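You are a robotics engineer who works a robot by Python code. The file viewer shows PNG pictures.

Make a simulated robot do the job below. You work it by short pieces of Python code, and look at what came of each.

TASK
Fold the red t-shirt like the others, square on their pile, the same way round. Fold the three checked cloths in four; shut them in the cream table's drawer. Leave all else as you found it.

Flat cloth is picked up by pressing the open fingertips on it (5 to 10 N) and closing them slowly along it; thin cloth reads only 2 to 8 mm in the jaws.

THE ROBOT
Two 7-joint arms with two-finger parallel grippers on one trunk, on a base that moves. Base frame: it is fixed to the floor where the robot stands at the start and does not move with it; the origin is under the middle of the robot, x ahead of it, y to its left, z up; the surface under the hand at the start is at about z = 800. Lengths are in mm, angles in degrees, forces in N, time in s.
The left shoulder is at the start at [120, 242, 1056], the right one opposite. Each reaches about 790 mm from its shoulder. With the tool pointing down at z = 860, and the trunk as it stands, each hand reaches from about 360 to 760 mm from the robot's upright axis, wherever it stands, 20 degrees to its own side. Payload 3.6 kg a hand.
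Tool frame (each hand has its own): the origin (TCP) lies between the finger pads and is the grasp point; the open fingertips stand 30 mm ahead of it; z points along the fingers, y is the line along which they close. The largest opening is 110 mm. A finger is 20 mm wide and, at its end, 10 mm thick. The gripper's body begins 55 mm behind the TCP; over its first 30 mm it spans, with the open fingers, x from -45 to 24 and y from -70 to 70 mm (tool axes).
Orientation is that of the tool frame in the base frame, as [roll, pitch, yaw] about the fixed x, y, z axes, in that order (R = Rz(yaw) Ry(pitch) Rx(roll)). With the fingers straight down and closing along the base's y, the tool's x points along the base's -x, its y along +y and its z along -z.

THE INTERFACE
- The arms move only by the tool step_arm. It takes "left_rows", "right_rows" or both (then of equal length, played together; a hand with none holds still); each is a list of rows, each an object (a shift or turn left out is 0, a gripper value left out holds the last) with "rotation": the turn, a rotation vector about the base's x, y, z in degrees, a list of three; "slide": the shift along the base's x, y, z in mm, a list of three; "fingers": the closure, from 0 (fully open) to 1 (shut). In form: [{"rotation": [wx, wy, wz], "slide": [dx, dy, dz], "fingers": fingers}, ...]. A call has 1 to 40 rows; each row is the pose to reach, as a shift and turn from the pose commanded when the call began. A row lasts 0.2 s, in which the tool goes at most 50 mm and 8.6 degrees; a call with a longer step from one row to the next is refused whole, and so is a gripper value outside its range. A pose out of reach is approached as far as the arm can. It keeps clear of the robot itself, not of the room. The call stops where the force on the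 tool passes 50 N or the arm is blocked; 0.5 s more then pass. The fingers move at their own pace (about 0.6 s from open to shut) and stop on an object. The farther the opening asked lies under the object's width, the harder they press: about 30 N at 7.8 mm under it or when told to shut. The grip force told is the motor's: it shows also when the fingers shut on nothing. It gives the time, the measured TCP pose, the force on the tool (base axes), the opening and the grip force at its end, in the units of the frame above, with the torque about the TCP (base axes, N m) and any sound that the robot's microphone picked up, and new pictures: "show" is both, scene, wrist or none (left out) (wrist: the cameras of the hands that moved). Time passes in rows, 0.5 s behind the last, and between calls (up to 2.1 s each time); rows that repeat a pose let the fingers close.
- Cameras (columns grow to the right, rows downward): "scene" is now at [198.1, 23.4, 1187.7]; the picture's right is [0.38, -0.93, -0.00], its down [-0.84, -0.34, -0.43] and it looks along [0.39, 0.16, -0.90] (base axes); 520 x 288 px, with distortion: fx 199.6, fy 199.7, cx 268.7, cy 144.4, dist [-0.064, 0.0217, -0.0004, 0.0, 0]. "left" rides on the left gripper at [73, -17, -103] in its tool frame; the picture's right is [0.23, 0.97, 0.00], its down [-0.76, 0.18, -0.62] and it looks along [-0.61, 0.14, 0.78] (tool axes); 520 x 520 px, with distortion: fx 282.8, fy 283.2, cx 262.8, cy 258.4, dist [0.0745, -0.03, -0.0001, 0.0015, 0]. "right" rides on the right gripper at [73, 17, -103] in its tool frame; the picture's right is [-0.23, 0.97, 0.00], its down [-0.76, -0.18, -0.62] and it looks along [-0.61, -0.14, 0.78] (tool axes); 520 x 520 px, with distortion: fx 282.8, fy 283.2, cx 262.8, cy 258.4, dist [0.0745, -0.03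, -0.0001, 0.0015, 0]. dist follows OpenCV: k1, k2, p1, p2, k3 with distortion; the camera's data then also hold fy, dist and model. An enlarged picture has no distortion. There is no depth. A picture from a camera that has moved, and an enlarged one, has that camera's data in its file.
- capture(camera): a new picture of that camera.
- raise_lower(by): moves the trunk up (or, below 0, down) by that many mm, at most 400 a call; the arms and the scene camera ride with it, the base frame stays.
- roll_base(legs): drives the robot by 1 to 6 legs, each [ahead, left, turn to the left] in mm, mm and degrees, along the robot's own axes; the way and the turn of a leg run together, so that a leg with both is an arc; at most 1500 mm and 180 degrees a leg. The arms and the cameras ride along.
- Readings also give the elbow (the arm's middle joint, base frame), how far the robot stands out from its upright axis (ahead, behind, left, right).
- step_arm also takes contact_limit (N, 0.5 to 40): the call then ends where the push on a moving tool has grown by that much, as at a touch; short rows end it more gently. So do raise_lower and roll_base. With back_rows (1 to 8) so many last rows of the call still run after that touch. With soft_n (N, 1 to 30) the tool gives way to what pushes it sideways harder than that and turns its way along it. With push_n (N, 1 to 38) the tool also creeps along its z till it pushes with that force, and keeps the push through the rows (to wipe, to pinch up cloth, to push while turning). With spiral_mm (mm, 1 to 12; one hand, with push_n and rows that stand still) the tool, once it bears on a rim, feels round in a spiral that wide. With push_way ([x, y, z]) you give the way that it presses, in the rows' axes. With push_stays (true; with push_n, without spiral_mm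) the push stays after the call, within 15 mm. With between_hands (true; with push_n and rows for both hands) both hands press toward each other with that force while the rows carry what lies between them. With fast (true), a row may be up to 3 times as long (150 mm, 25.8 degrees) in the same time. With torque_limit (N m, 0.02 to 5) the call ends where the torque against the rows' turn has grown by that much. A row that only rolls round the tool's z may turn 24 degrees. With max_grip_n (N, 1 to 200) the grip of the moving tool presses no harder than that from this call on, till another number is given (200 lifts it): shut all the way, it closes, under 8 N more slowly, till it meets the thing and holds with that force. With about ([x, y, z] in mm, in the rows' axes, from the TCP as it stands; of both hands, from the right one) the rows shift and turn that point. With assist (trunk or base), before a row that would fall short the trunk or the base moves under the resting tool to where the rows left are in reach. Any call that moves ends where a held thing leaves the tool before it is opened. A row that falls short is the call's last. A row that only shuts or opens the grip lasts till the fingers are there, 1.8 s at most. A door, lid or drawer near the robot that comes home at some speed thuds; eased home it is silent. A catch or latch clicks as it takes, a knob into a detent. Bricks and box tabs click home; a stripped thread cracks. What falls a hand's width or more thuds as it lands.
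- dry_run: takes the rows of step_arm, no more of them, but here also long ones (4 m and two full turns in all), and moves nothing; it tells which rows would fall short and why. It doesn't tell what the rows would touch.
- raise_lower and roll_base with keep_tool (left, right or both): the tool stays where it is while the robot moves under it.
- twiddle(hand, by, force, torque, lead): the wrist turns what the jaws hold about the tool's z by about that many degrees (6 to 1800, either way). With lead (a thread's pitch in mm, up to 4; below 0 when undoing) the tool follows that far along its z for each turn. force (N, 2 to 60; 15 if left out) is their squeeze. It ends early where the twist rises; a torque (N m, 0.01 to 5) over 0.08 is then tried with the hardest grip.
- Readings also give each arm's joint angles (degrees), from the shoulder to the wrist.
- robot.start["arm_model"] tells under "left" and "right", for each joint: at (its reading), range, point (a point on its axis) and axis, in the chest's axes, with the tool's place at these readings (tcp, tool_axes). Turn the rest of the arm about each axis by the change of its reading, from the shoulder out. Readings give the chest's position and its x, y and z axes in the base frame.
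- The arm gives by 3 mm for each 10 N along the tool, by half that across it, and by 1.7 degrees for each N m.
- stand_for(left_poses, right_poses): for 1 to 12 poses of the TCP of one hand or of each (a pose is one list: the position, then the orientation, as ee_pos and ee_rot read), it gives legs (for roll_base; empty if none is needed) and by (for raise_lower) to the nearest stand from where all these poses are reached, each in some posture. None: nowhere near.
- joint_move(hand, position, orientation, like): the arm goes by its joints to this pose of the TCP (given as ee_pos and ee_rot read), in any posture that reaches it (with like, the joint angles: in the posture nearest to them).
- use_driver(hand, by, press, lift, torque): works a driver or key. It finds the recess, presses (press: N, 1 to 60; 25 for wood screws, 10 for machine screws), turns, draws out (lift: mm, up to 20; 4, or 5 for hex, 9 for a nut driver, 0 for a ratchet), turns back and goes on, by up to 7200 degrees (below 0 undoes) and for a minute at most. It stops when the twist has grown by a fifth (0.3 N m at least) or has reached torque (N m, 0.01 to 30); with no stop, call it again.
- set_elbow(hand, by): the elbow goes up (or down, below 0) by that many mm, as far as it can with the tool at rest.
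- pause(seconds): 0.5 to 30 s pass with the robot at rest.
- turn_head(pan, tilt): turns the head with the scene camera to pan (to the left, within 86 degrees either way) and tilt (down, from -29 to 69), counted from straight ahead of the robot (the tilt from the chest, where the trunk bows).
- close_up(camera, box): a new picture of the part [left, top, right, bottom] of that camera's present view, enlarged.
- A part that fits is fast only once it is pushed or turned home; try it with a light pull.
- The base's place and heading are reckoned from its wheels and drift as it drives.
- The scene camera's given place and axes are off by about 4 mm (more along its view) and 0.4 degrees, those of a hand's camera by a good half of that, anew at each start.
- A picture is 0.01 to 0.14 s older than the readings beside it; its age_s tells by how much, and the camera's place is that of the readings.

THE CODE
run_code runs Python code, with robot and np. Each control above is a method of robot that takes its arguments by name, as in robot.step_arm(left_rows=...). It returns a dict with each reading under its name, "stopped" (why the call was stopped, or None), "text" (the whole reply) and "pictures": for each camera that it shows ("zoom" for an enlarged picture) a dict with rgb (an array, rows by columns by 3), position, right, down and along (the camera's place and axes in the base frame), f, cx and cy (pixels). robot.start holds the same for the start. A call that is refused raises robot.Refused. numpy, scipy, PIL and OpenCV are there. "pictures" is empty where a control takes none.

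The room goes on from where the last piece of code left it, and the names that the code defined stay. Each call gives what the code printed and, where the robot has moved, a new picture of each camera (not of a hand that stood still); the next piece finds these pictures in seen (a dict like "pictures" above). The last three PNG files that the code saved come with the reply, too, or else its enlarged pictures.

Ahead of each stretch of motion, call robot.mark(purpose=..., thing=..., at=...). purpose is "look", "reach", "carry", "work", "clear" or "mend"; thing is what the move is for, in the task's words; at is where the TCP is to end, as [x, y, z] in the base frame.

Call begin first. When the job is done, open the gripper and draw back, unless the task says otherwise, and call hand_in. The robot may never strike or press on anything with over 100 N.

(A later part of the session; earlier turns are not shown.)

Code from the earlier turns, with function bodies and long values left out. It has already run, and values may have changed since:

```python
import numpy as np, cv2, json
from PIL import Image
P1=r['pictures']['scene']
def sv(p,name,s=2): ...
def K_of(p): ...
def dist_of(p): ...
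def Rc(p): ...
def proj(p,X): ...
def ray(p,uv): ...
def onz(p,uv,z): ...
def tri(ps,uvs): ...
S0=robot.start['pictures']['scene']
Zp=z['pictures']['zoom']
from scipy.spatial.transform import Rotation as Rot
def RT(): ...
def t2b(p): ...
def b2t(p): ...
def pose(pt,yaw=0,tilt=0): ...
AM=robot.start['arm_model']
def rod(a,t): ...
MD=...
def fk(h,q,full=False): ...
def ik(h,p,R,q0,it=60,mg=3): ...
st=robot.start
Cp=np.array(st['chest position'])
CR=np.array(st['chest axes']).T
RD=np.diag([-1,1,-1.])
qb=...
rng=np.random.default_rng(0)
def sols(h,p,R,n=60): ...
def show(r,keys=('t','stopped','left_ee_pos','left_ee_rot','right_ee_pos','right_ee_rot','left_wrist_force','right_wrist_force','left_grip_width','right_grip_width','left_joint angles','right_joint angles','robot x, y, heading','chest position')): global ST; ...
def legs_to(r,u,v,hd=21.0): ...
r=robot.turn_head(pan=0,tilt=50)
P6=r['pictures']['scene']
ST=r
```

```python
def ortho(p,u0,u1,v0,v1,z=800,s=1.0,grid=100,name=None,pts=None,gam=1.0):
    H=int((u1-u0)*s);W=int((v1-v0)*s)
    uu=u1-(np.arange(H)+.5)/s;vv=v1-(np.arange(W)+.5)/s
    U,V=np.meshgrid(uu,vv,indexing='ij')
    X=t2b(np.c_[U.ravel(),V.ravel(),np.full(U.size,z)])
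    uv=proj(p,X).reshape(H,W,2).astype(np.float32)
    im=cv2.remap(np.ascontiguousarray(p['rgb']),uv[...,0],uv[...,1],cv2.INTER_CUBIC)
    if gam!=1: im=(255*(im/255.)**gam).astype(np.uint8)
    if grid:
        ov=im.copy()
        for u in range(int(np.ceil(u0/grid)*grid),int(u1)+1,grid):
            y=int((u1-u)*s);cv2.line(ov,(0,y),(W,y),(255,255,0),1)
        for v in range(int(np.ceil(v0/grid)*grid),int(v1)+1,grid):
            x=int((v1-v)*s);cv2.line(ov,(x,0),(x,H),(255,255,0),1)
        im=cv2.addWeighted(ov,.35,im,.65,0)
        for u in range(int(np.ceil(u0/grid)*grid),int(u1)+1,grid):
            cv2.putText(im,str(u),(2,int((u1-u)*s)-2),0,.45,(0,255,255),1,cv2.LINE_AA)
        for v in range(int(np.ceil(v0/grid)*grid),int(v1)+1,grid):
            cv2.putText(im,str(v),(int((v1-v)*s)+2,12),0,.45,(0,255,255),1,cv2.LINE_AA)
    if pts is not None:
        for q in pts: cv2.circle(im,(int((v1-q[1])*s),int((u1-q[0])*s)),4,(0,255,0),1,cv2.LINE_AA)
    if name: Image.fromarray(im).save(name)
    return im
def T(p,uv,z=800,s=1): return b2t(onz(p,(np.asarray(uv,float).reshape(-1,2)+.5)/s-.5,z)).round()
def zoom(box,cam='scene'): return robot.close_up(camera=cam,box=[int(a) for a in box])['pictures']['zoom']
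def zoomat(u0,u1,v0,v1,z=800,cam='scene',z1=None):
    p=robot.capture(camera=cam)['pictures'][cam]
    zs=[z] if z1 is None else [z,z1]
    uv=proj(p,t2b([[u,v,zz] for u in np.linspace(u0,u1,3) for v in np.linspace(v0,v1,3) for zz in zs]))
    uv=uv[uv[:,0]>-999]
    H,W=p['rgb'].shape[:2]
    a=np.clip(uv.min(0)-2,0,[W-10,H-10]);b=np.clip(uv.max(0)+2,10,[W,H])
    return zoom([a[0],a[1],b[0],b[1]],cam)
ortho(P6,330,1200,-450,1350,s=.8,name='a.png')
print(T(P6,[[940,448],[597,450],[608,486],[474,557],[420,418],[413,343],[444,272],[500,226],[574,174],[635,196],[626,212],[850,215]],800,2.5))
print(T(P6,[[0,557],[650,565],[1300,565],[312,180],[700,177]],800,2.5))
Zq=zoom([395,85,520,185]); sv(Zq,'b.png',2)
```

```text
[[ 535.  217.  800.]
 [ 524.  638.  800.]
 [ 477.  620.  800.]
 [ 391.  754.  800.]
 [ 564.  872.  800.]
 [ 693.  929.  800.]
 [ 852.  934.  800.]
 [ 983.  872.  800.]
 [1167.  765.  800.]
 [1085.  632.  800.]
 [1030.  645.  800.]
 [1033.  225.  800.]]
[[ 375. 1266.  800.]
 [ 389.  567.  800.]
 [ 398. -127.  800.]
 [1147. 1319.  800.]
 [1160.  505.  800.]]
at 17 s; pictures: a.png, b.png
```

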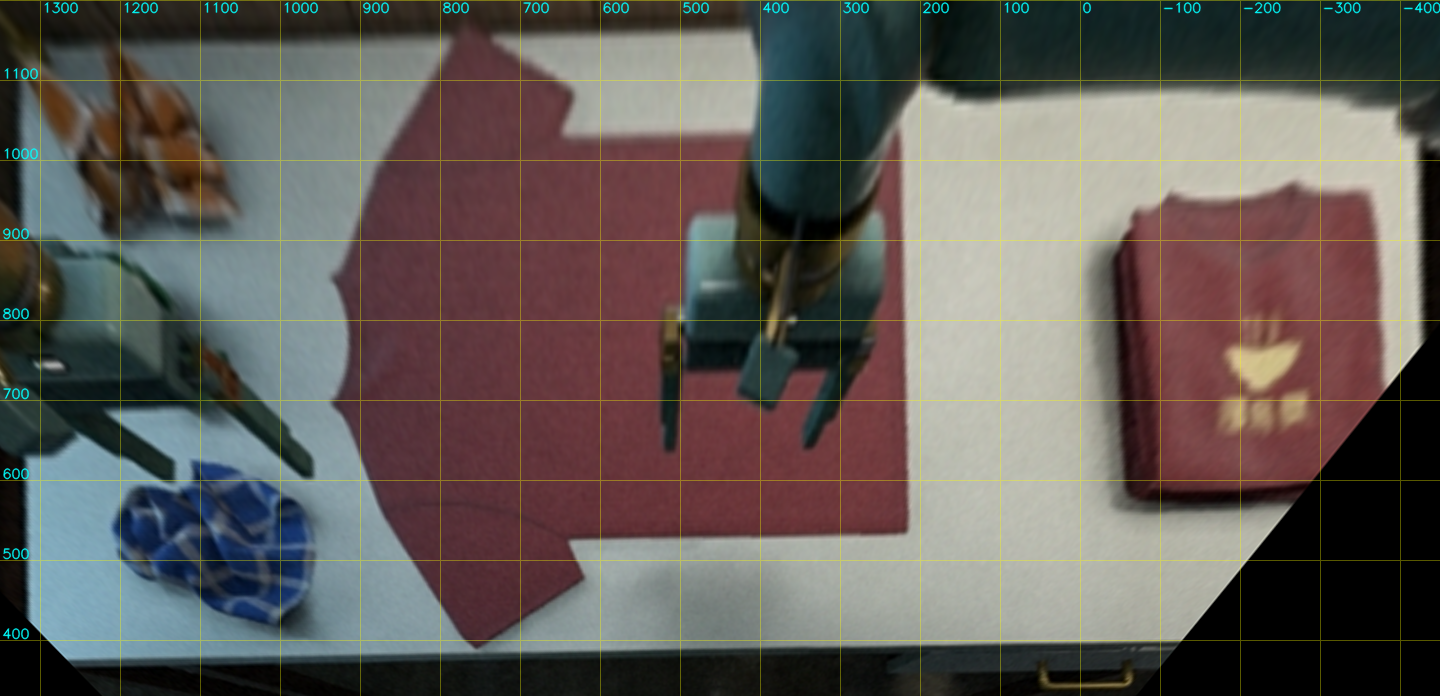

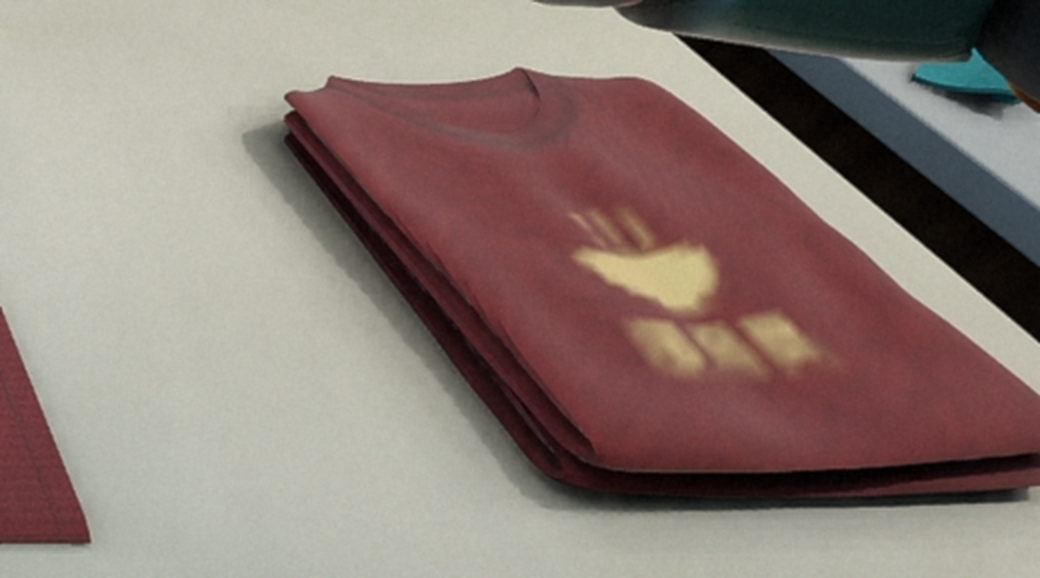

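```python
TH=np.radians(21.0); OO=np.zeros(3)
def t2b(p): return np.asarray(p,float)@RT().T+OO
def b2t(p): return (np.asarray(p,float)-OO)@RT()
def toT(p):
    q=dict(p);q['position']=b2t(p['position'])
    for k in('right','down','along'):q[k]=np.asarray(p[k])@RT()
    return q
def rereg(meas,true):
    """meas: points as measured in the present table frame; true: where they are"""
    global TH,OO
    m=t2b(np.c_[np.array(meas,float)[:,:2],np.zeros(len(meas))])[:,:2];t=np.array(true,float)[:,:2]
    a=t-t.mean(0);b=m-m.mean(0)
    TH=np.arctan2((a[:,0]*b[:,1]-a[:,1]*b[:,0]).sum(),(a*b).sum())
    OO=np.r_[m.mean(0)-RT()[:2,:2]@t.mean(0),0]
    print('TH',np.degrees(TH),OO, 'res',(b2t(np.c_[m,np.zeros(len(m))])[:,:2]-t).round(1).tolist())
ZpT=toT(Zp);P1T=toT(P1);S0T=toT(S0)
rereg([[535,217],[1033,225],[524,638],[389,567],[398,-127]],[[526,219],[1023,218],[521,638],[387,570],[386,-124]])
ZqT=toT(Zq);P6T=toT(P6)
def sc(uv,s):return (np.array(uv,float)+.5)/s-.5
for a,b in [((347,138),(331,76)),((586,105),(518,68)),((700,101),(640,77)),((240,170),(287,95)),((473,326),(572,255)),((652,287),(703,245)),((580,380),(690,312)),((695,360),(778,312)),((322,608),(597,458))]:
    X=tri([ZpT,ZqT],[sc(a,2.5),sc(b,2)]);print(X.round(),(proj(ZpT,X)[0]-sc(a,2.5)).round(1))
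def T(p,uv,z=800,s=1): return onz(p,sc(np.reshape(uv,(-1,2)),s),z).round()
print(T(ZpT,[[240,170],[700,101],[983,484],[322,608]],845,2.5))
print(T(P6T,[[940,448],[597,450],[608,486],[474,557],[420,418],[413,343],[444,272],[500,226],[574,174],[635,196],[626,212],[850,215]],800,2.5))
```

```text
TH 21.834586273322106 [13.94284486 -3.69882733  0.        ] res [[0.5, -1.2], [1.6, 0.5], [0.7, 0.9], [-1.3, -0.1], [-1.5, -0.2]]
[908. -87. 824.] [ 0.  -0.8]
[ 919. -233.  825.] [ 0.  -0.7]
[ 891. -296.  837.] [ 0.  -1.1]
[865. -26. 837.] [ 0.  -1.9]
[ 706. -131.  837.] [-0.  -1.9]
[ 717. -220.  837.] [-0.  -0.8]
[ 659. -171.  837.] [-0.  -1.8]
[ 660. -225.  838.] [-0.  -0.8]
[555. -52. 835.] [-0.  -1.8]
[[ 848.  -27.  845.]
 [ 874. -290.  845.]
 [ 557. -311.  845.]
 [ 544.  -52.  845.]]
[[ 526.  218.  800.]
 [ 522.  639.  800.]
 [ 475.  621.  800.]
 [ 390.  757.  800.]
 [ 565.  873.  800.]
 [ 695.  927.  800.]
 [ 854.  930.  800.]
 [ 984.  867.  800.]
 [1166.  756.  800.]
 [1083.  625.  800.]
 [1028.  639.  800.]
 [1025.  219.  800.]]
at 17 s; pictures: none, as the robot has not moved
```

```python
robot.mark(purpose="look", thing="clearance between base and table", at=ST['left_ee_pos'])
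r=robot.turn_head(pan=0,tilt=69); P7=toT(r['pictures']['scene']); ST=r
sv((255*(P7['rgb']/255.)**0.5).astype(np.uint8),'a.png',2.5)
sv((255*(S0['rgb']/255.)**0.5).astype(np.uint8),'b.png',2.5)
print(P7['position'],P7['along'],b2t(ST['robot x, y, heading'][:2]+[0]))
```

```text
[ 195.05108086  544.73209374 1307.7       ] [ 0.36175487  0.00296592 -0.9323    ] [ 58.0982113  540.35470664   0.        ]
at 18 s; pictures: scene, a.png, b.png
```

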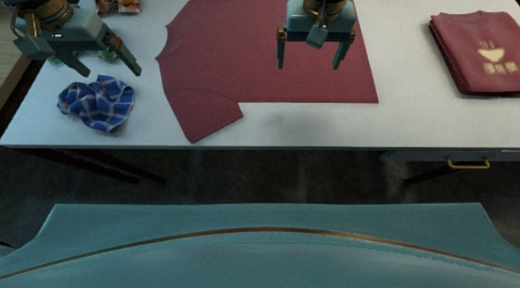

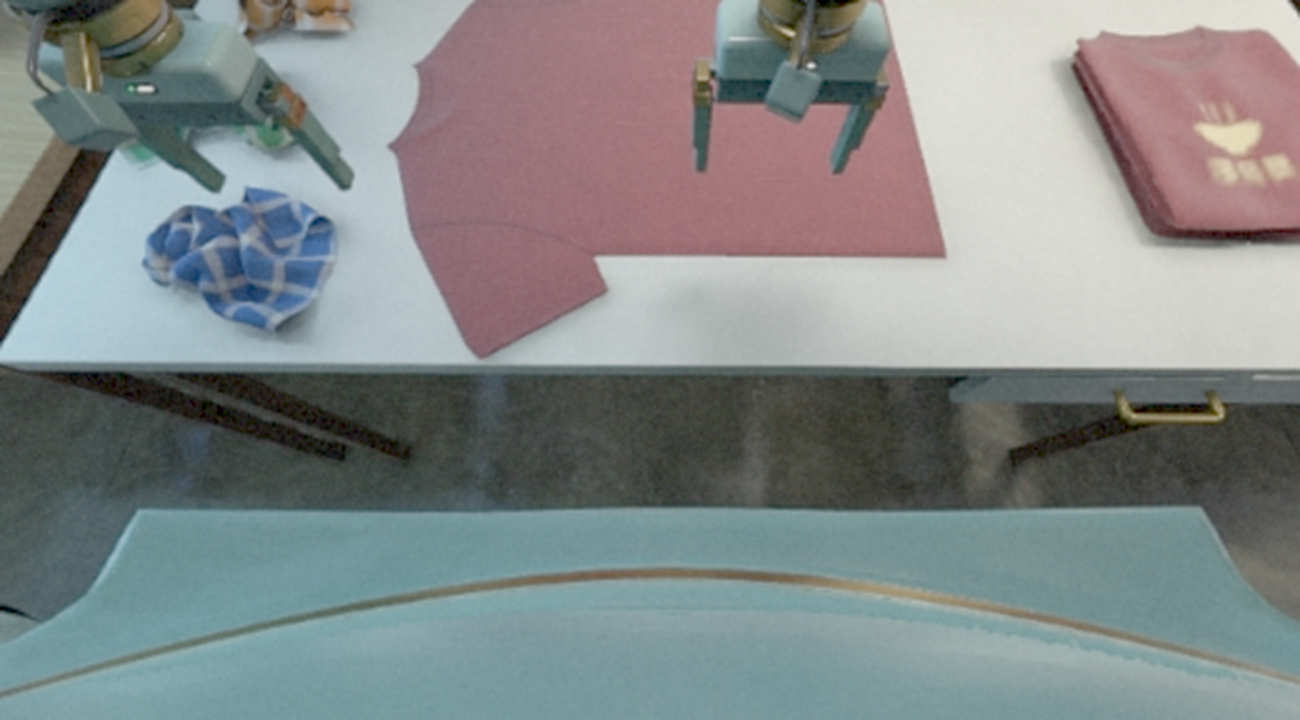

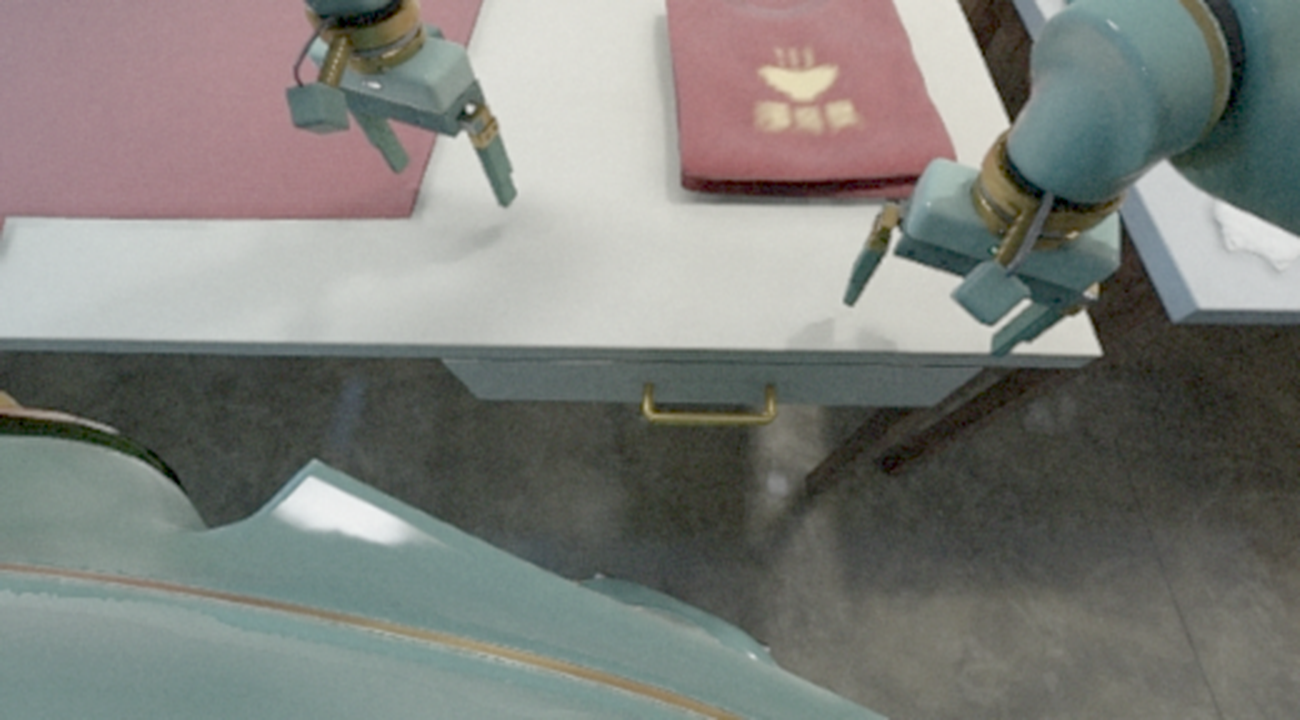

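```python
def ori(yaw=0,lean=0,ldir=0):
    """tool down, turned by yaw; fingers lean by 'lean' deg toward table direction ldir (0=+u, 90=+v)"""
    a=np.radians(ldir); ax=np.array([np.sin(a),-np.cos(a),0])
    return Rot.from_rotvec(ax*np.radians(lean)).as_matrix()@Rot.from_euler('z',yaw,degrees=True).as_matrix()@RD
print(ori(0,30,0)[:,2],ori(0,30,90)[:,2])
def chest(u,v,dz,hd=0):
    # dz: trunk height over the start's
    pit=np.radians(np.interp(dz,[-175,0,120,260,600],[27.4,16.4,8.8,0,0]))
    Rz=Rot.from_euler('z',hd,degrees=True).as_matrix()
    return np.array([u,v,0])+Rz@np.array([360*np.sin(pit),0,1061.7+dz]),Rz@Rot.from_euler('y',pit).as_matrix()
QN=np.array([100,40,-90,110,120,-100,60.])
def ikT(h,p,R,C,q0=QN):
    q,e=ik(h,C[1].T@(np.array(p,float)-C[0]),C[1].T@R,q0,150,2)
    P=fk(h,q,True)[2]@C[1].T+C[0]
    return q,e,P
def chk(h,p,R,C,q0=QN):
    q,e,P=ikT(h,p,R,C,q0);print(h[0],p,'q',q.round().astype(int),'err %.0f'%e,'elbow',P[3].round());return q
C=chest(165,520,120)
for yw in(90,-90):
    print('yaw',yw,'left cam at',(ori(yw)@[73,-17,-103]).round())
    chk('left',[425,752,830],ori(yw),C);chk('left',[640,752,1030],ori(yw),C);chk('left',[850,752,845],ori(yw,15),C)
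    chk('right',[550,240,830],ori(-yw),C);chk('right',[730,240,845],ori(-yw),C)
```

```text
[ 0.5        0.        -0.8660254] [ 3.06161700e-17  5.00000000e-01 -8.66025404e-01]
yaw 90 left cam at [ 17. -73. 103.]
l [425, 752, 830] q [ -12    5   -4  142   77 -162  170] err 22 elbow [157. 788. 878.]
l [640, 752, 1030] q [ 130   44 -123  107  134  -89  170] err 0 elbow [ 453.  962. 1289.]
l [850, 752, 845] q [ 85  19 -94  42 101 -72 136] err 0 elbow [ 535.  836. 1105.]
r [550, 240, 830] q [ 115   50 -145  118   95  -55  170] err 8 elbow [ 450.   49. 1217.]
r [730, 240, 845] q [  91   39 -105   75  113  -82  150] err 0 elbow [ 496.  104. 1138.]
yaw -90 left cam at [-17.  73. 103.]
l [425, 752, 830] q [  75   62 -108  142   80  -91   23] err 5 elbow [ 390. 1025. 1102.]
l [640, 752, 1030] q [ 100   49  -84  107  133 -119    8] err 0 elbow [ 464.  980. 1187.]
l [850, 752, 845] q [ 80  19 -79  42  90 -78 -43] err 0 elbow [ 529.  835. 1086.]
r [550, 240, 830] q [ 72  63 -91 120  93 -90  -3] err 0 elbow [ 389.   14. 1103.]
r [730, 240, 845] q [ 78  40 -82  75 105 -96 -26] err 0 elbow [ 482.  101. 1090.]
at 18 s; pictures: none, as the robot has not moved
```

```python
from scipy.spatial.transform import Slerp
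from scipy.interpolate import PchipInterpolator
HN={'L':'left','R':'right'}
def cur(h):
    h=HN.get(h,h)
    return b2t(ST[h+'_ee_pos']),RT().T@Rot.from_euler('xyz',ST[h+'_ee_rot'],degrees=True).as_matrix()
GR={'L':110.,'R':110.}   # commanded openings
def fl(a): return [float(x) for x in a]
def mark(purpose,thing,at): robot.mark(purpose=purpose,thing=thing,at=fl(np.round(t2b(at))))
def rep(r,j=False):
    global ST
    ST=r
    print('t',r['t'],'stopped:',r['stopped'])
    for h in 'LR':
        p,R=cur(h);n=HN[h]
        print(' ',h,p.round(1),'z',R[:,2].round(2),'y',R[:,1].round(2),'F',(np.array(r[n+'_wrist_force'])@RT()).round(1),'w',r[n+'_grip_width'],'g',r[n+'_grip_force'],np.round(r[n+'_joint angles']).astype(int) if j else '')
    known=('t:','left_','right_','trunk travel','robot x','stands out','chest ','head pan')
    ex=[l for l in r['text'].split('\n') if not l.startswith(known)]
    if ex: print('  *',' | '.join(ex))
    if j:
        x,y,hd=r['robot x, y, heading'];print('  base',b2t([x,y,0])[:2].round(),round(hd-np.degrees(TH),1),'chest',b2t(r['chest position']).round())
    return r
def traj(h,wps,N):
    """wps: list of (pos|None, R|None, opening|None); N: rows per segment. smooth (pchip) through the waypoints"""
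    p0,R0=cur(h);P=[p0];Rs=[R0];G=[GR[h]]
    for w in wps:
        w=list(w)+[None]*3
        P.append(P[-1] if w[0] is None else np.array(w[0],float));Rs.append(Rs[-1] if w[1] is None else w[1]);G.append(G[-1] if w[2] is None else w[2])
    ts=np.r_[0,np.cumsum(N)];tt=np.arange(1,ts[-1]+1)
    pp=PchipInterpolator(ts,np.array(P))(tt) if len(P)>2 else np.array([p0+(P[1]-p0)*t/ts[-1] for t in tt])
    rr=Slerp(ts,Rot.from_matrix(np.array(Rs)))(tt).as_matrix();gg=np.interp(tt,ts,G)
    return pp,rr,gg
def torows(h,pp,rr,gg):
    p0,R0=cur(h)
    return [dict(slide=fl(RT()@(p-p0)),rotation=fl(RT()@Rot.from_matrix(R@R0.T).as_rotvec(degrees=True)),fingers=float(np.clip(1-g/110,0,1))) for p,R,g in zip(pp,rr,gg)]
def segN(h,wps,v,w):
    p,R=cur(h);N=[]
    for q in wps:
        q=list(q)+[None]*3
        p1=p if q[0] is None else np.array(q[0],float);R1=R if q[1] is None else q[1]
        N.append(max(1,np.ceil(np.linalg.norm(p1-p)/v),np.ceil(np.degrees(Rot.from_matrix(R1@R.T).magnitude())/w)));p,R=p1,R1
    return np.array(N,int)
def plan(L=None,R=None,N=None,v=32,w=7.5):
    W={h:x for h,x in(('L',L),('R',R)) if x}
    n=np.max([segN(h,x,v,w) for h,x in W.items()],0)
    if N is not None:n=np.maximum(n,N)
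    for it in range(10):
        TR={h:traj(h,x,n) for h,x in W.items()}
        ok=True
        for h in TR:
            d=np.linalg.norm(np.diff(np.r_[[cur(h)[0]],TR[h][0]],axis=0),axis=1)
            if d.max()>48: n[np.searchsorted(np.cumsum(n),d.argmax()+1)]+=1;ok=False;break
        if ok:break
    return TR
def dry(L=None,R=None,N=None,v=32,w=7.5):
    TR=plan(L,R,N,v,w);k=max(1,int(np.ceil(len(list(TR.values())[0][0])/40)))
    r=robot.dry_run(**{HN[h]+'_rows':torows(h,*TR[h])[::-1][::k][::-1] for h in TR});print('dry:',r['text'])
    return r
def go(L=None,R=None,N=None,v=32,w=7.5,j=False,**kw):
    TR=plan(L,R,N,v,w);n=len(list(TR.values())[0][0])
    for a in range(0,n,40):
        r=robot.step_arm(**{HN[h]+'_rows':torows(h,*[x[a:a+40] for x in TR[h]]) for h in TR},**kw)
        for h in TR:GR[h]=float(TR[h][2][min(a+40,n)-1])
        rep(r,j)
        if r['stopped']:break
    return r
def jmove(h,p,R,like):
    r=robot.joint_move(hand=HN[h],position=fl(t2b(p)),orientation=fl(Rot.from_matrix(RT()@R).as_euler('xyz',degrees=True)),like=fl(like));return rep(r,True)
def drive(u,v,hd=0,**kw):
    r=robot.roll_base(legs=legs_to(ST,u,v,np.degrees(TH)+hd),**kw);return rep(r,True)
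def cap(c='scene'): return toT(robot.capture(camera=c)['pictures'][c])
def head(pan,tilt):
    global ST
    ST=robot.turn_head(pan=pan,tilt=tilt);return toT(ST['pictures']['scene'])
def zoom(box,cam='scene'): return toT(robot.close_up(camera=cam,box=[int(a) for a in box])['pictures']['zoom'])
def zoomat(u0,u1,v0,v1,z=800,cam='scene',z1=None):
    p=cap(cam);zs=[z] if z1 is None else [z,z1]
    uv=proj(p,[[u,v,zz] for u in np.linspace(u0,u1,3) for v in np.linspace(v0,v1,3) for zz in zs]);uv=uv[uv[:,0]>-999]
    H,W=p['rgb'].shape[:2]
    a=np.clip(uv.min(0)-2,0,[W-10,H-10]);b=np.clip(uv.max(0)+2,10,[W,H])
    return zoom([a[0],a[1],b[0],b[1]],cam)
def ortho(p,u0,u1,v0,v1,z=800,s=1.0,grid=100,name=None,pts=None,gam=1.0):
    H=int((u1-u0)*s);W=int((v1-v0)*s)
    uu=u1-(np.arange(H)+.5)/s;vv=v1-(np.arange(W)+.5)/s
    U,V=np.meshgrid(uu,vv,indexing='ij')
    X=np.c_[U.ravel(),V.ravel(),np.full(U.size,z)]
    im=np.zeros((H,W,3),np.uint8)
    for q in (p if isinstance(p,list) else [p]):
        uv=proj(q,X).reshape(H,W,2).astype(np.float32);h_,w_=q['rgb'].shape[:2]
        m=(uv[...,0]>=0)&(uv[...,0]<=w_-1)&(uv[...,1]>=0)&(uv[...,1]<=h_-1)
        im[m]=cv2.remap(np.ascontiguousarray(q['rgb']),uv[...,0],uv[...,1],cv2.INTER_CUBIC)[m]
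    if gam!=1: im=(255*(im/255.)**gam).astype(np.uint8)
    if grid:
        ov=im.copy()
        us=range(int(np.ceil(u0/grid)*grid),int(u1)+1,grid);vs=range(int(np.ceil(v0/grid)*grid),int(v1)+1,grid)
        for u in us: y=int((u1-u)*s);cv2.line(ov,(0,y),(W,y),(255,255,0),1)
        for v in vs: x=int((v1-v)*s);cv2.line(ov,(x,0),(x,H),(255,255,0),1)
        im=cv2.addWeighted(ov,.3,im,.7,0)
        for u in us: cv2.putText(im,str(u),(2,int((u1-u)*s)-2),0,.45,(0,255,255),1,cv2.LINE_AA)
        for v in vs: cv2.putText(im,str(v),(int((v1-v)*s)+2,12),0,.45,(0,255,255),1,cv2.LINE_AA)
    if pts is not None:
        for q in pts: cv2.circle(im,(int((v1-q[1])*s),int((u1-q[0])*s)),4,(0,255,0),1,cv2.LINE_AA)
    if name: Image.fromarray(im).save(name)
    return im
mark('reach','red t-shirt: near sleeve tip and hem corner',[425,752,950])
drive(145,480)
C=chest(145,480,120)
qL=chk('left',[430,752,950],ori(-90),C);qR=chk('right',[550,240,950],ori(90),C)
```

```text
t 19.9 stopped: None
  L [597.4 832.6 984.5] z [ 0.01 -0.01 -1.  ] y [-0.01  1.   -0.01] F [ 0.1  0.1 -0.2] w 110.0 g 0.1 [-29 136  15 110 135 -59  48]
  R [611.9 401.4 981.5] z [ 0.01  0.01 -1.  ] y [-0.    1.    0.01] F [ 0.3 -0.1  0. ] w 110.0 g 0.1 [ 107   26 -102  103 -114   96 -134]
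  base [142. 482.] 0.2 chest [ 201.  484. 1181.]
l [430, 752, 950] q [ 109   73 -112  142  117  -97    8] err 25 elbow [ 337. 1012. 1190.]
r [550, 240, 950] q [  90   58  -87  124  118 -108   10] err 0 elbow [ 407.  -11. 1150.]
at 20 s; pictures: scene, right, left
```

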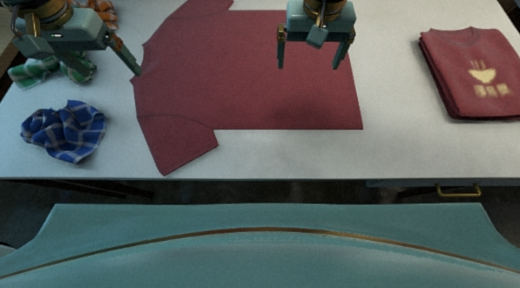

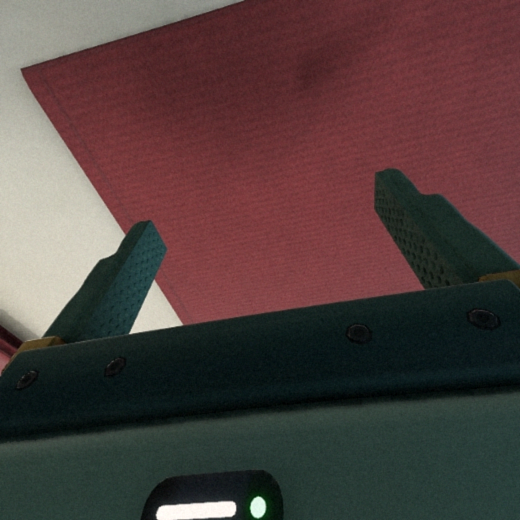

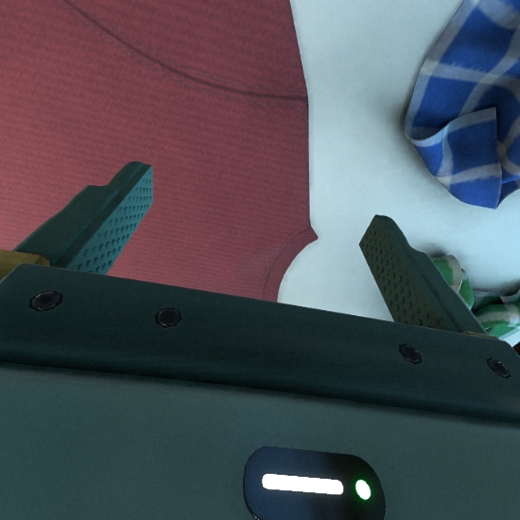

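```python
P=cap()
print(T(P,[[362,129],[218,129],[165,175]]))
C=chest(142,482,120)
qL=chk('left',[480,765,930],ori(-90),C);chk('left',[422,752,830],ori(-90),C,qL);qR=chk('right',[555,240,930],ori(90),C)
jmove('L',[480,765,930],ori(-90),qL)
jmove('R',[555,245,930],ori(90),qR)
```

```text
[[528. 220. 800.]
 [526. 629. 800.]
 [393. 757. 800.]]
l [480, 765, 930] q [  85   73  -89  137  110 -103    7] err 0 elbow [ 333. 1013. 1151.]
l [422, 752, 830] q [ 68  71 -97 140  81 -90  11] err 0 elbow [ 324. 1009. 1109.]
r [555, 240, 930] q [  87   57  -87  122  114 -105    8] err 0 elbow [ 405.   -7. 1139.]
t 23.5 stopped: None
  L [480.  765.6 929.4] z [ 0.  0. -1.] y [1. 0. 0.] F [ 0.1  0.8 -1.4] w 110.0 g 0.0 [  84   72  -88  138  110 -104    9]
  R [611.7 401.8 981.6] z [ 0.01  0.01 -1.  ] y [-0.    1.    0.01] F [0.4 0.4 0.4] w 110.0 g 0.0 [ 107   26 -101  103 -114   96 -134]
  base [141. 482.] 0.3 chest [ 201.  485. 1180.]
t 28.4 stopped: None
  L [480.1 765.7 929.3] z [ 0.  0. -1.] y [1. 0. 0.] F [ 0.1  0.8 -1.5] w 110.0 g 0.0 [  84   72  -88  138  110 -103    9]
  R [555.5 245.3 929.2] z [-0.  0. -1.] y [-1.  0.  0.] F [0.3 0.2 0.2] w 110.0 g 0.2 [  86   58  -87  122  114 -105    9]
  base [141. 482.] 0.3 chest [ 200.  485. 1181.]
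at 28 s; pictures: scene, right, left
```

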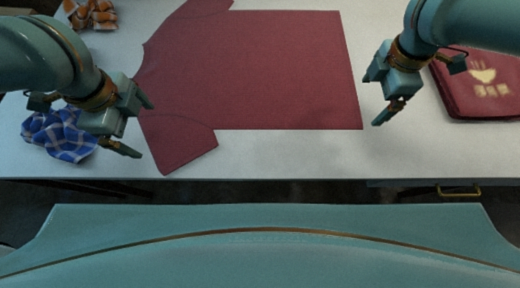

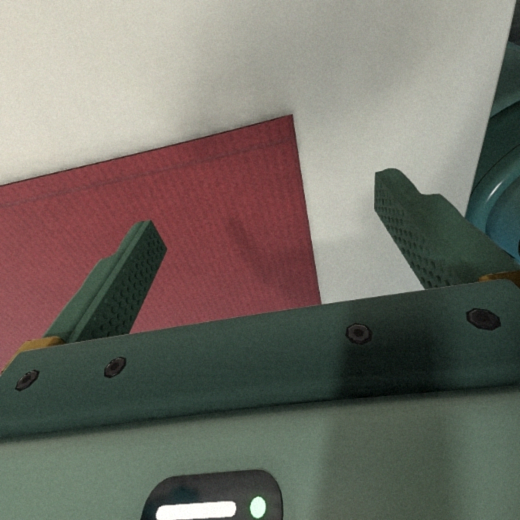

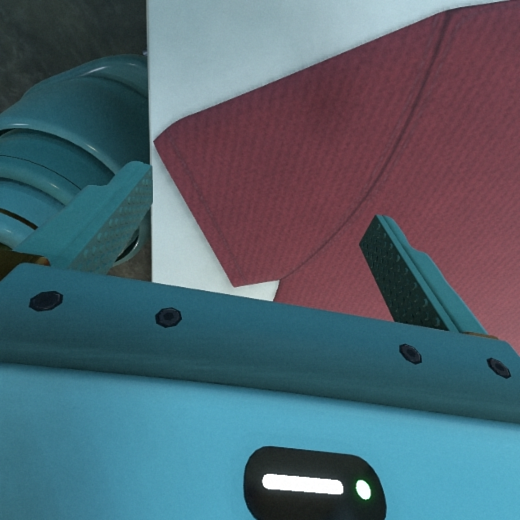

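```python
PL=cap('left');PR=cap('right')
print(T(PL,[[153,143],[234,287],[280,281],[446,11],[178,119],[148,50],[152,270]]))
print(T(PR,[[293,115],[0,185],[321,303],[516,5],[470,215]]))
print(tri([PL,PR],[[153,143],[0,0]]) if 0 else '')
P=cap();print(tri([PL,P],[[153,143],[165,175]]),tri([PR,P],[[293,115],[362,129]]))
ortho([PL],340,640,600,900,s=2,grid=50,name='a.png');ortho([PR],440,700,150,400,s=2,grid=50,name='b.png')
for zz in(200,300,400,500,600,700,800):print(zz,T(PL,[[110,55],[145,55],[60,130],[130,175],[0,135],[40,200]],zz)[:,:2].tolist())
```

```text
[[396. 752. 800.]
 [484. 612. 800.]
 [532. 633. 800.]
 [569. 871. 800.]
 [414. 774. 800.]
 [394. 810. 800.]
 [394. 617. 800.]]
[[527. 226. 800.]
 [778. 225. 800.]
 [527. 436. 800.]
 [389. 199. 800.]
 [384. 347. 800.]]

[394.33572909 754.35067003 802.75293201] [526.12122789 223.87006157 805.95010854]
200 [[130.0, 703.0], [209.0, 723.0], [-15.0, 499.0], [157.0, 415.0], [-172.0, 447.0], [-116.0, 263.0]]
300 [[170.0, 720.0], [239.0, 737.0], [42.0, 540.0], [193.0, 466.0], [-96.0, 494.0], [-46.0, 332.0]]
400 [[210.0, 736.0], [270.0, 751.0], [100.0, 581.0], [230.0, 517.0], [-20.0, 541.0], [23.0, 402.0]]
500 [[250.0, 752.0], [300.0, 765.0], [157.0, 622.0], [267.0, 568.0], [57.0, 588.0], [93.0, 471.0]]
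600 [[290.0, 769.0], [331.0, 779.0], [214.0, 663.0], [304.0, 619.0], [133.0, 636.0], [162.0, 540.0]]
700 [[330.0, 785.0], [361.0, 793.0], [272.0, 704.0], [340.0, 670.0], [209.0, 683.0], [231.0, 609.0]]
800 [[370.0, 802.0], [392.0, 807.0], [329.0, 745.0], [377.0, 721.0], [285.0, 730.0], [301.0, 679.0]]
at 28 s; pictures: a.png, b.png
```

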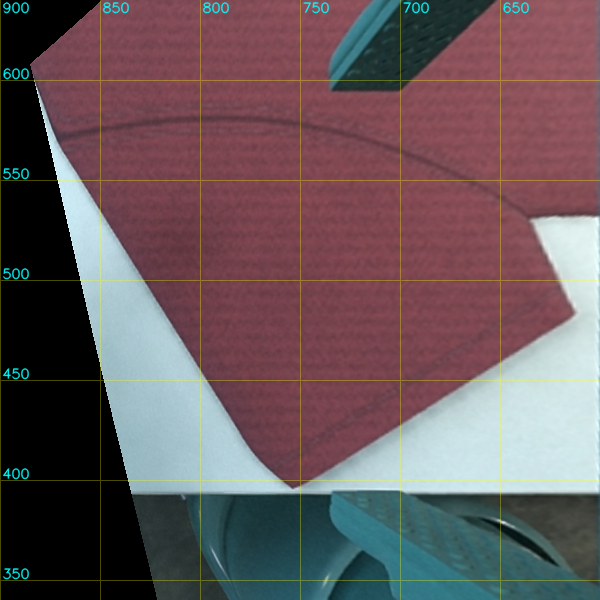

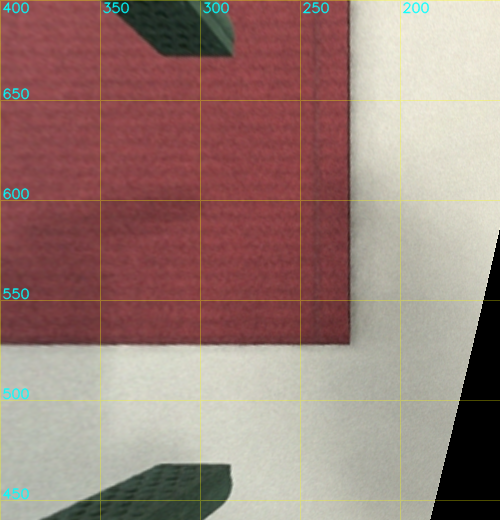

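```python
go(L=[([435,753,870],ori(-90),40),([427,751,840],None,34)],R=[([555,244,870],ori(90),40),([554,243,840],None,34)],N=[4,2],j=True)
r=go(L=[(None,)],R=[(None,)],N=[6],push_n=7,show='wrist')
```

```text
t 30.1 stopped: None
  L [426.3 750.9 840.1] z [-0. -0. -1.] y [ 1. -0. -0.] F [ 0.   0.6 -1.6] w 33.6 g 0.0 [ 67  71 -94 141  84 -92  12]
  R [553.5 243.2 840.3] z [ 0.  0. -1.] y [-1.  0. -0.] F [-0.1  0.1  0.6] w 34.0 g 0.0 [ 74  56 -89 117  97 -95   2]
  * left joints allow a turn about the tool's z of: [180.0, -160.0] | right joints allow a turn about the tool's z of: [170.0, -170.0]
  base [141. 482.] 0.3 chest [ 200.  485. 1181.]
t 31.4 stopped: None
  L [427. 750. 834.] z [ 0. -0. -1.] y [ 1. -0.  0.] F [0.1 1.9 8.2] w 33.6 g 0.1 
  R [553.5 243.2 834.3] z [ 0.  0. -1.] y [-1.  0. -0.] F [-1.  -0.   6.8] w 33.6 g 0.1 
  * left joints allow a turn about the tool's z of: [180.0, -160.0] | right joints allow a turn about the tool's z of: [170.0, -170.0]
at 31 s; pictures: scene, right, left
```

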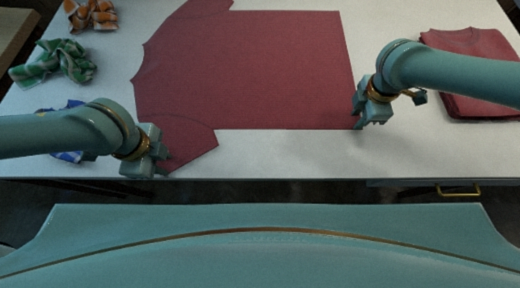

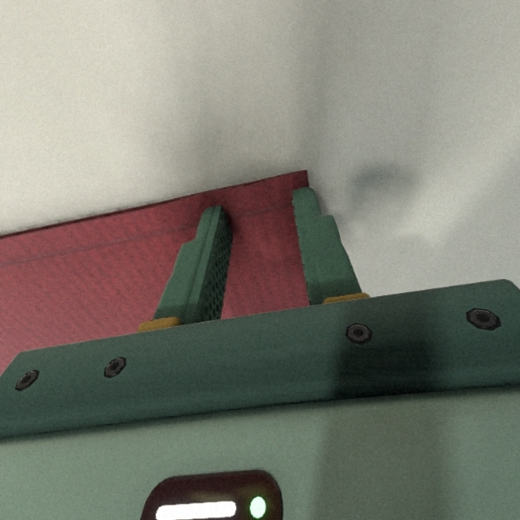

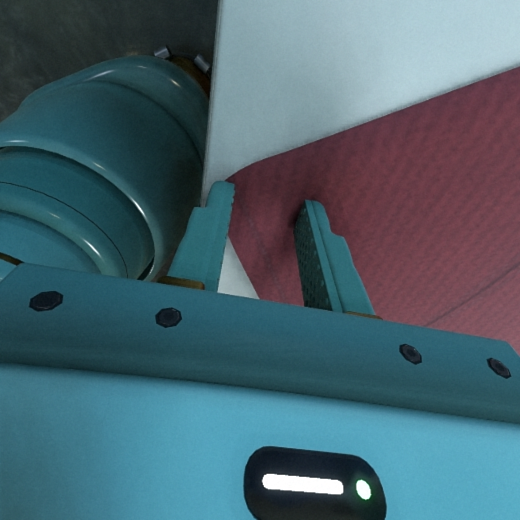

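```python
mark('work','red t-shirt: pinch near edge',[441,750,834])
pl=cur('L')[0];pr=cur('R')[0]
r=go(L=[(pl+[13,0,0],None,4),(None,None,0)],R=[(pr+[13,0,0],None,4),(None,None,0)],N=[7,2],push_n=7,show='wrist')
a=zoom([180,130,340,290],'left');b=zoom([180,130,340,290],'right')
sv(np.hstack([a['rgb'],b['rgb']]),'a.png',1)
```

```text
t 34.1 stopped: None
  L [439.5 750.  834.3] z [-0. -0. -1.] y [ 1.   -0.01  0.  ] F [-0.2  1.3  4.1] w 2.0 g 30.0 
  R [566.5 243.4 834.1] z [ 0. -0. -1.] y [-1.  0. -0.] F [-1.6  0.1  6.9] w 4.0 g 29.8 
  * left joints allow a turn about the tool's z of: [180.0, -160.0] | right joints allow a turn about the tool's z of: [170.0, -170.0]
at 34 s; pictures: scene, right, left, a.png
```

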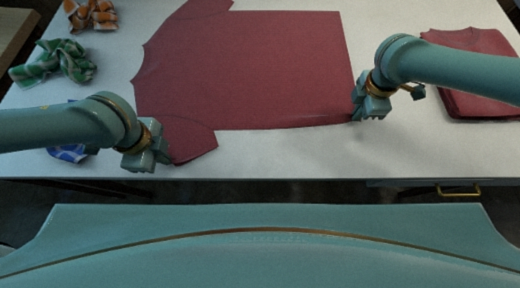

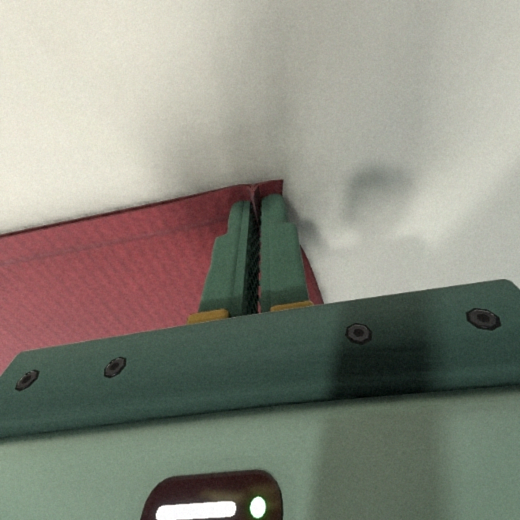

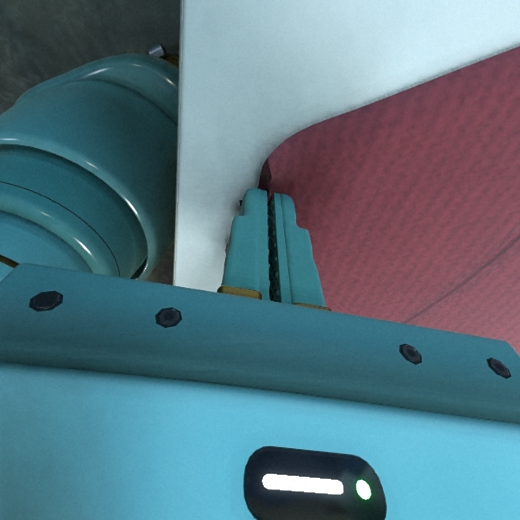

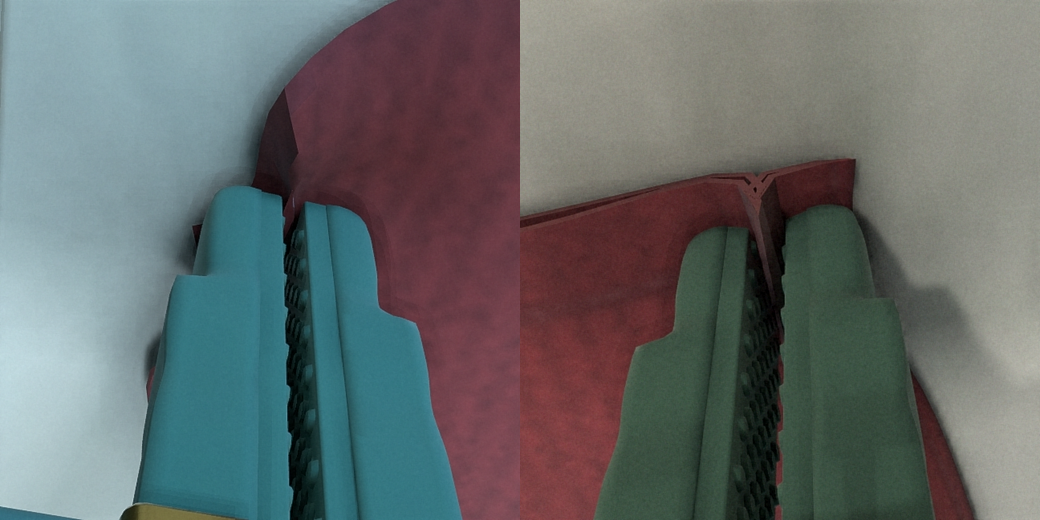

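```python
def tip(p,R): return np.array(p,float)-30*R[:,2]
def arc(uf,r,v,yaw,lean_end,zend,sgn=1,z0=804,ths=(30,60,90,120,150,180),rho=(.95,.95,.95,.88,.88,1.0),ldir=0):
    W=[]
    for th,rh in zip(ths,rho):
        R=ori(yaw,lean_end*max(0,(th-60)/120),ldir)
        a=np.radians(th);rr=r*rh-(6*th/180)
        W.append((tip([uf-sgn*rr*np.cos(a),v,z0+rr*np.sin(a)+(zend-z0)*th/180],R),R))
    return W
WL=arc(640,196,750,-90,22,820);WR=arc(640,69,243,90,-25,818)
dry(L=WL,R=WR)
mark('work','red t-shirt: fold near side',WL[-1][0])
r=go(L=WL[:3],R=WR[:3],N=[4,4,4],show='both')
```

```text
dry: every row is in reach
t 37.1 stopped: None
  L [ 637.7  750.6 1022.5] z [ 0.09 -0.   -1.  ] y [1.   0.   0.09] F [-0.2  0.6 -1.6] w 2.0 g 30.0 
  R [642.6 242.7 901.2] z [-0.1  -0.   -0.99] y [-0.99 -0.    0.1 ] F [0.  0.3 0.2] w 4.0 g 30.2 
  * left joints allow a turn about the tool's z of: [200.0, -180.0] | right joints allow a turn about the tool's z of: [200.0, -190.0]
at 37 s; pictures: scene, right, left
```

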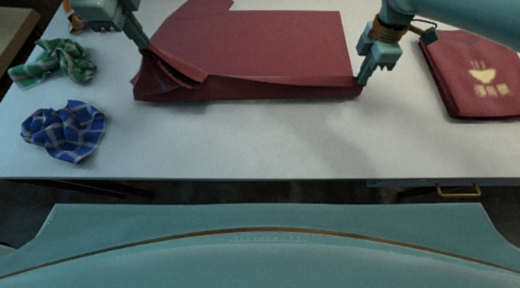

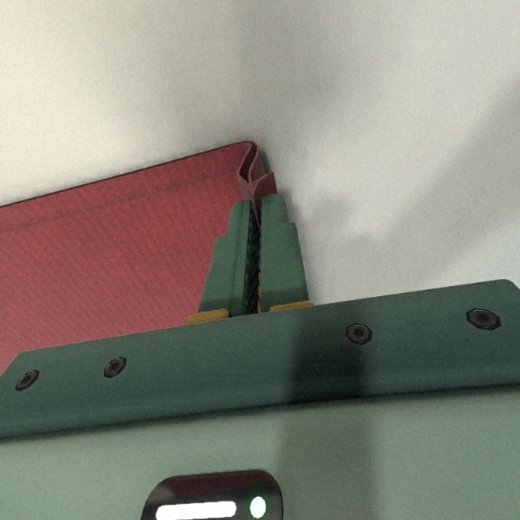

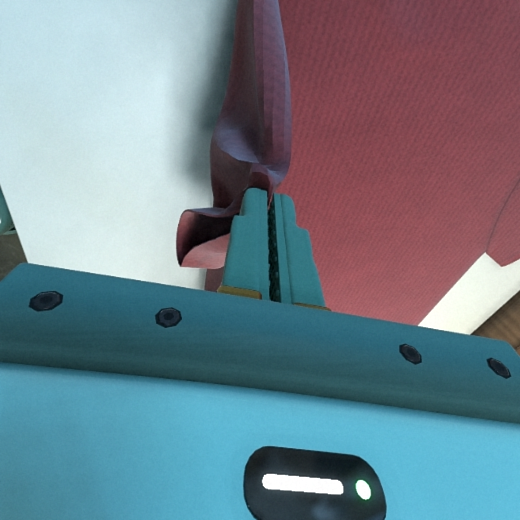

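```python
r=go(L=WL[3:],R=WR[3:],N=[4,4,4],show='both',j=True)
P=head(0,50)
Z=zoomat(550,1180,190,960)
ortho([P,Z],500,1200,150,1000,s=1.4,grid=50,name='a.png',z=804); sv(Z,'b.png',2.5)
```

```text
t 41.4 stopped: None
  L [818.4 749.6 847.8] z [ 0.37  0.   -0.93] y [0.93 0.   0.37] F [-0.6  0.8 -1.3] w 2.0 g 30.2 [ 74  30 -73  59  79 -75 -38]
  R [716.  242.5 844.5] z [-0.43  0.   -0.9 ] y [-0.9  -0.    0.43] F [-0.2  0.2  0.4] w 4.0 g 30.1 [  82   12  -86   25  132 -124  -33]
  * left joints allow a turn about the tool's z of: [130.0, -210.0] | right joints allow a turn about the tool's z of: [210.0, -140.0]
  base [141. 482.] 0.2 chest [ 200.  485. 1182.]
at 43 s; pictures: scene, right, left, a.png, b.png
```

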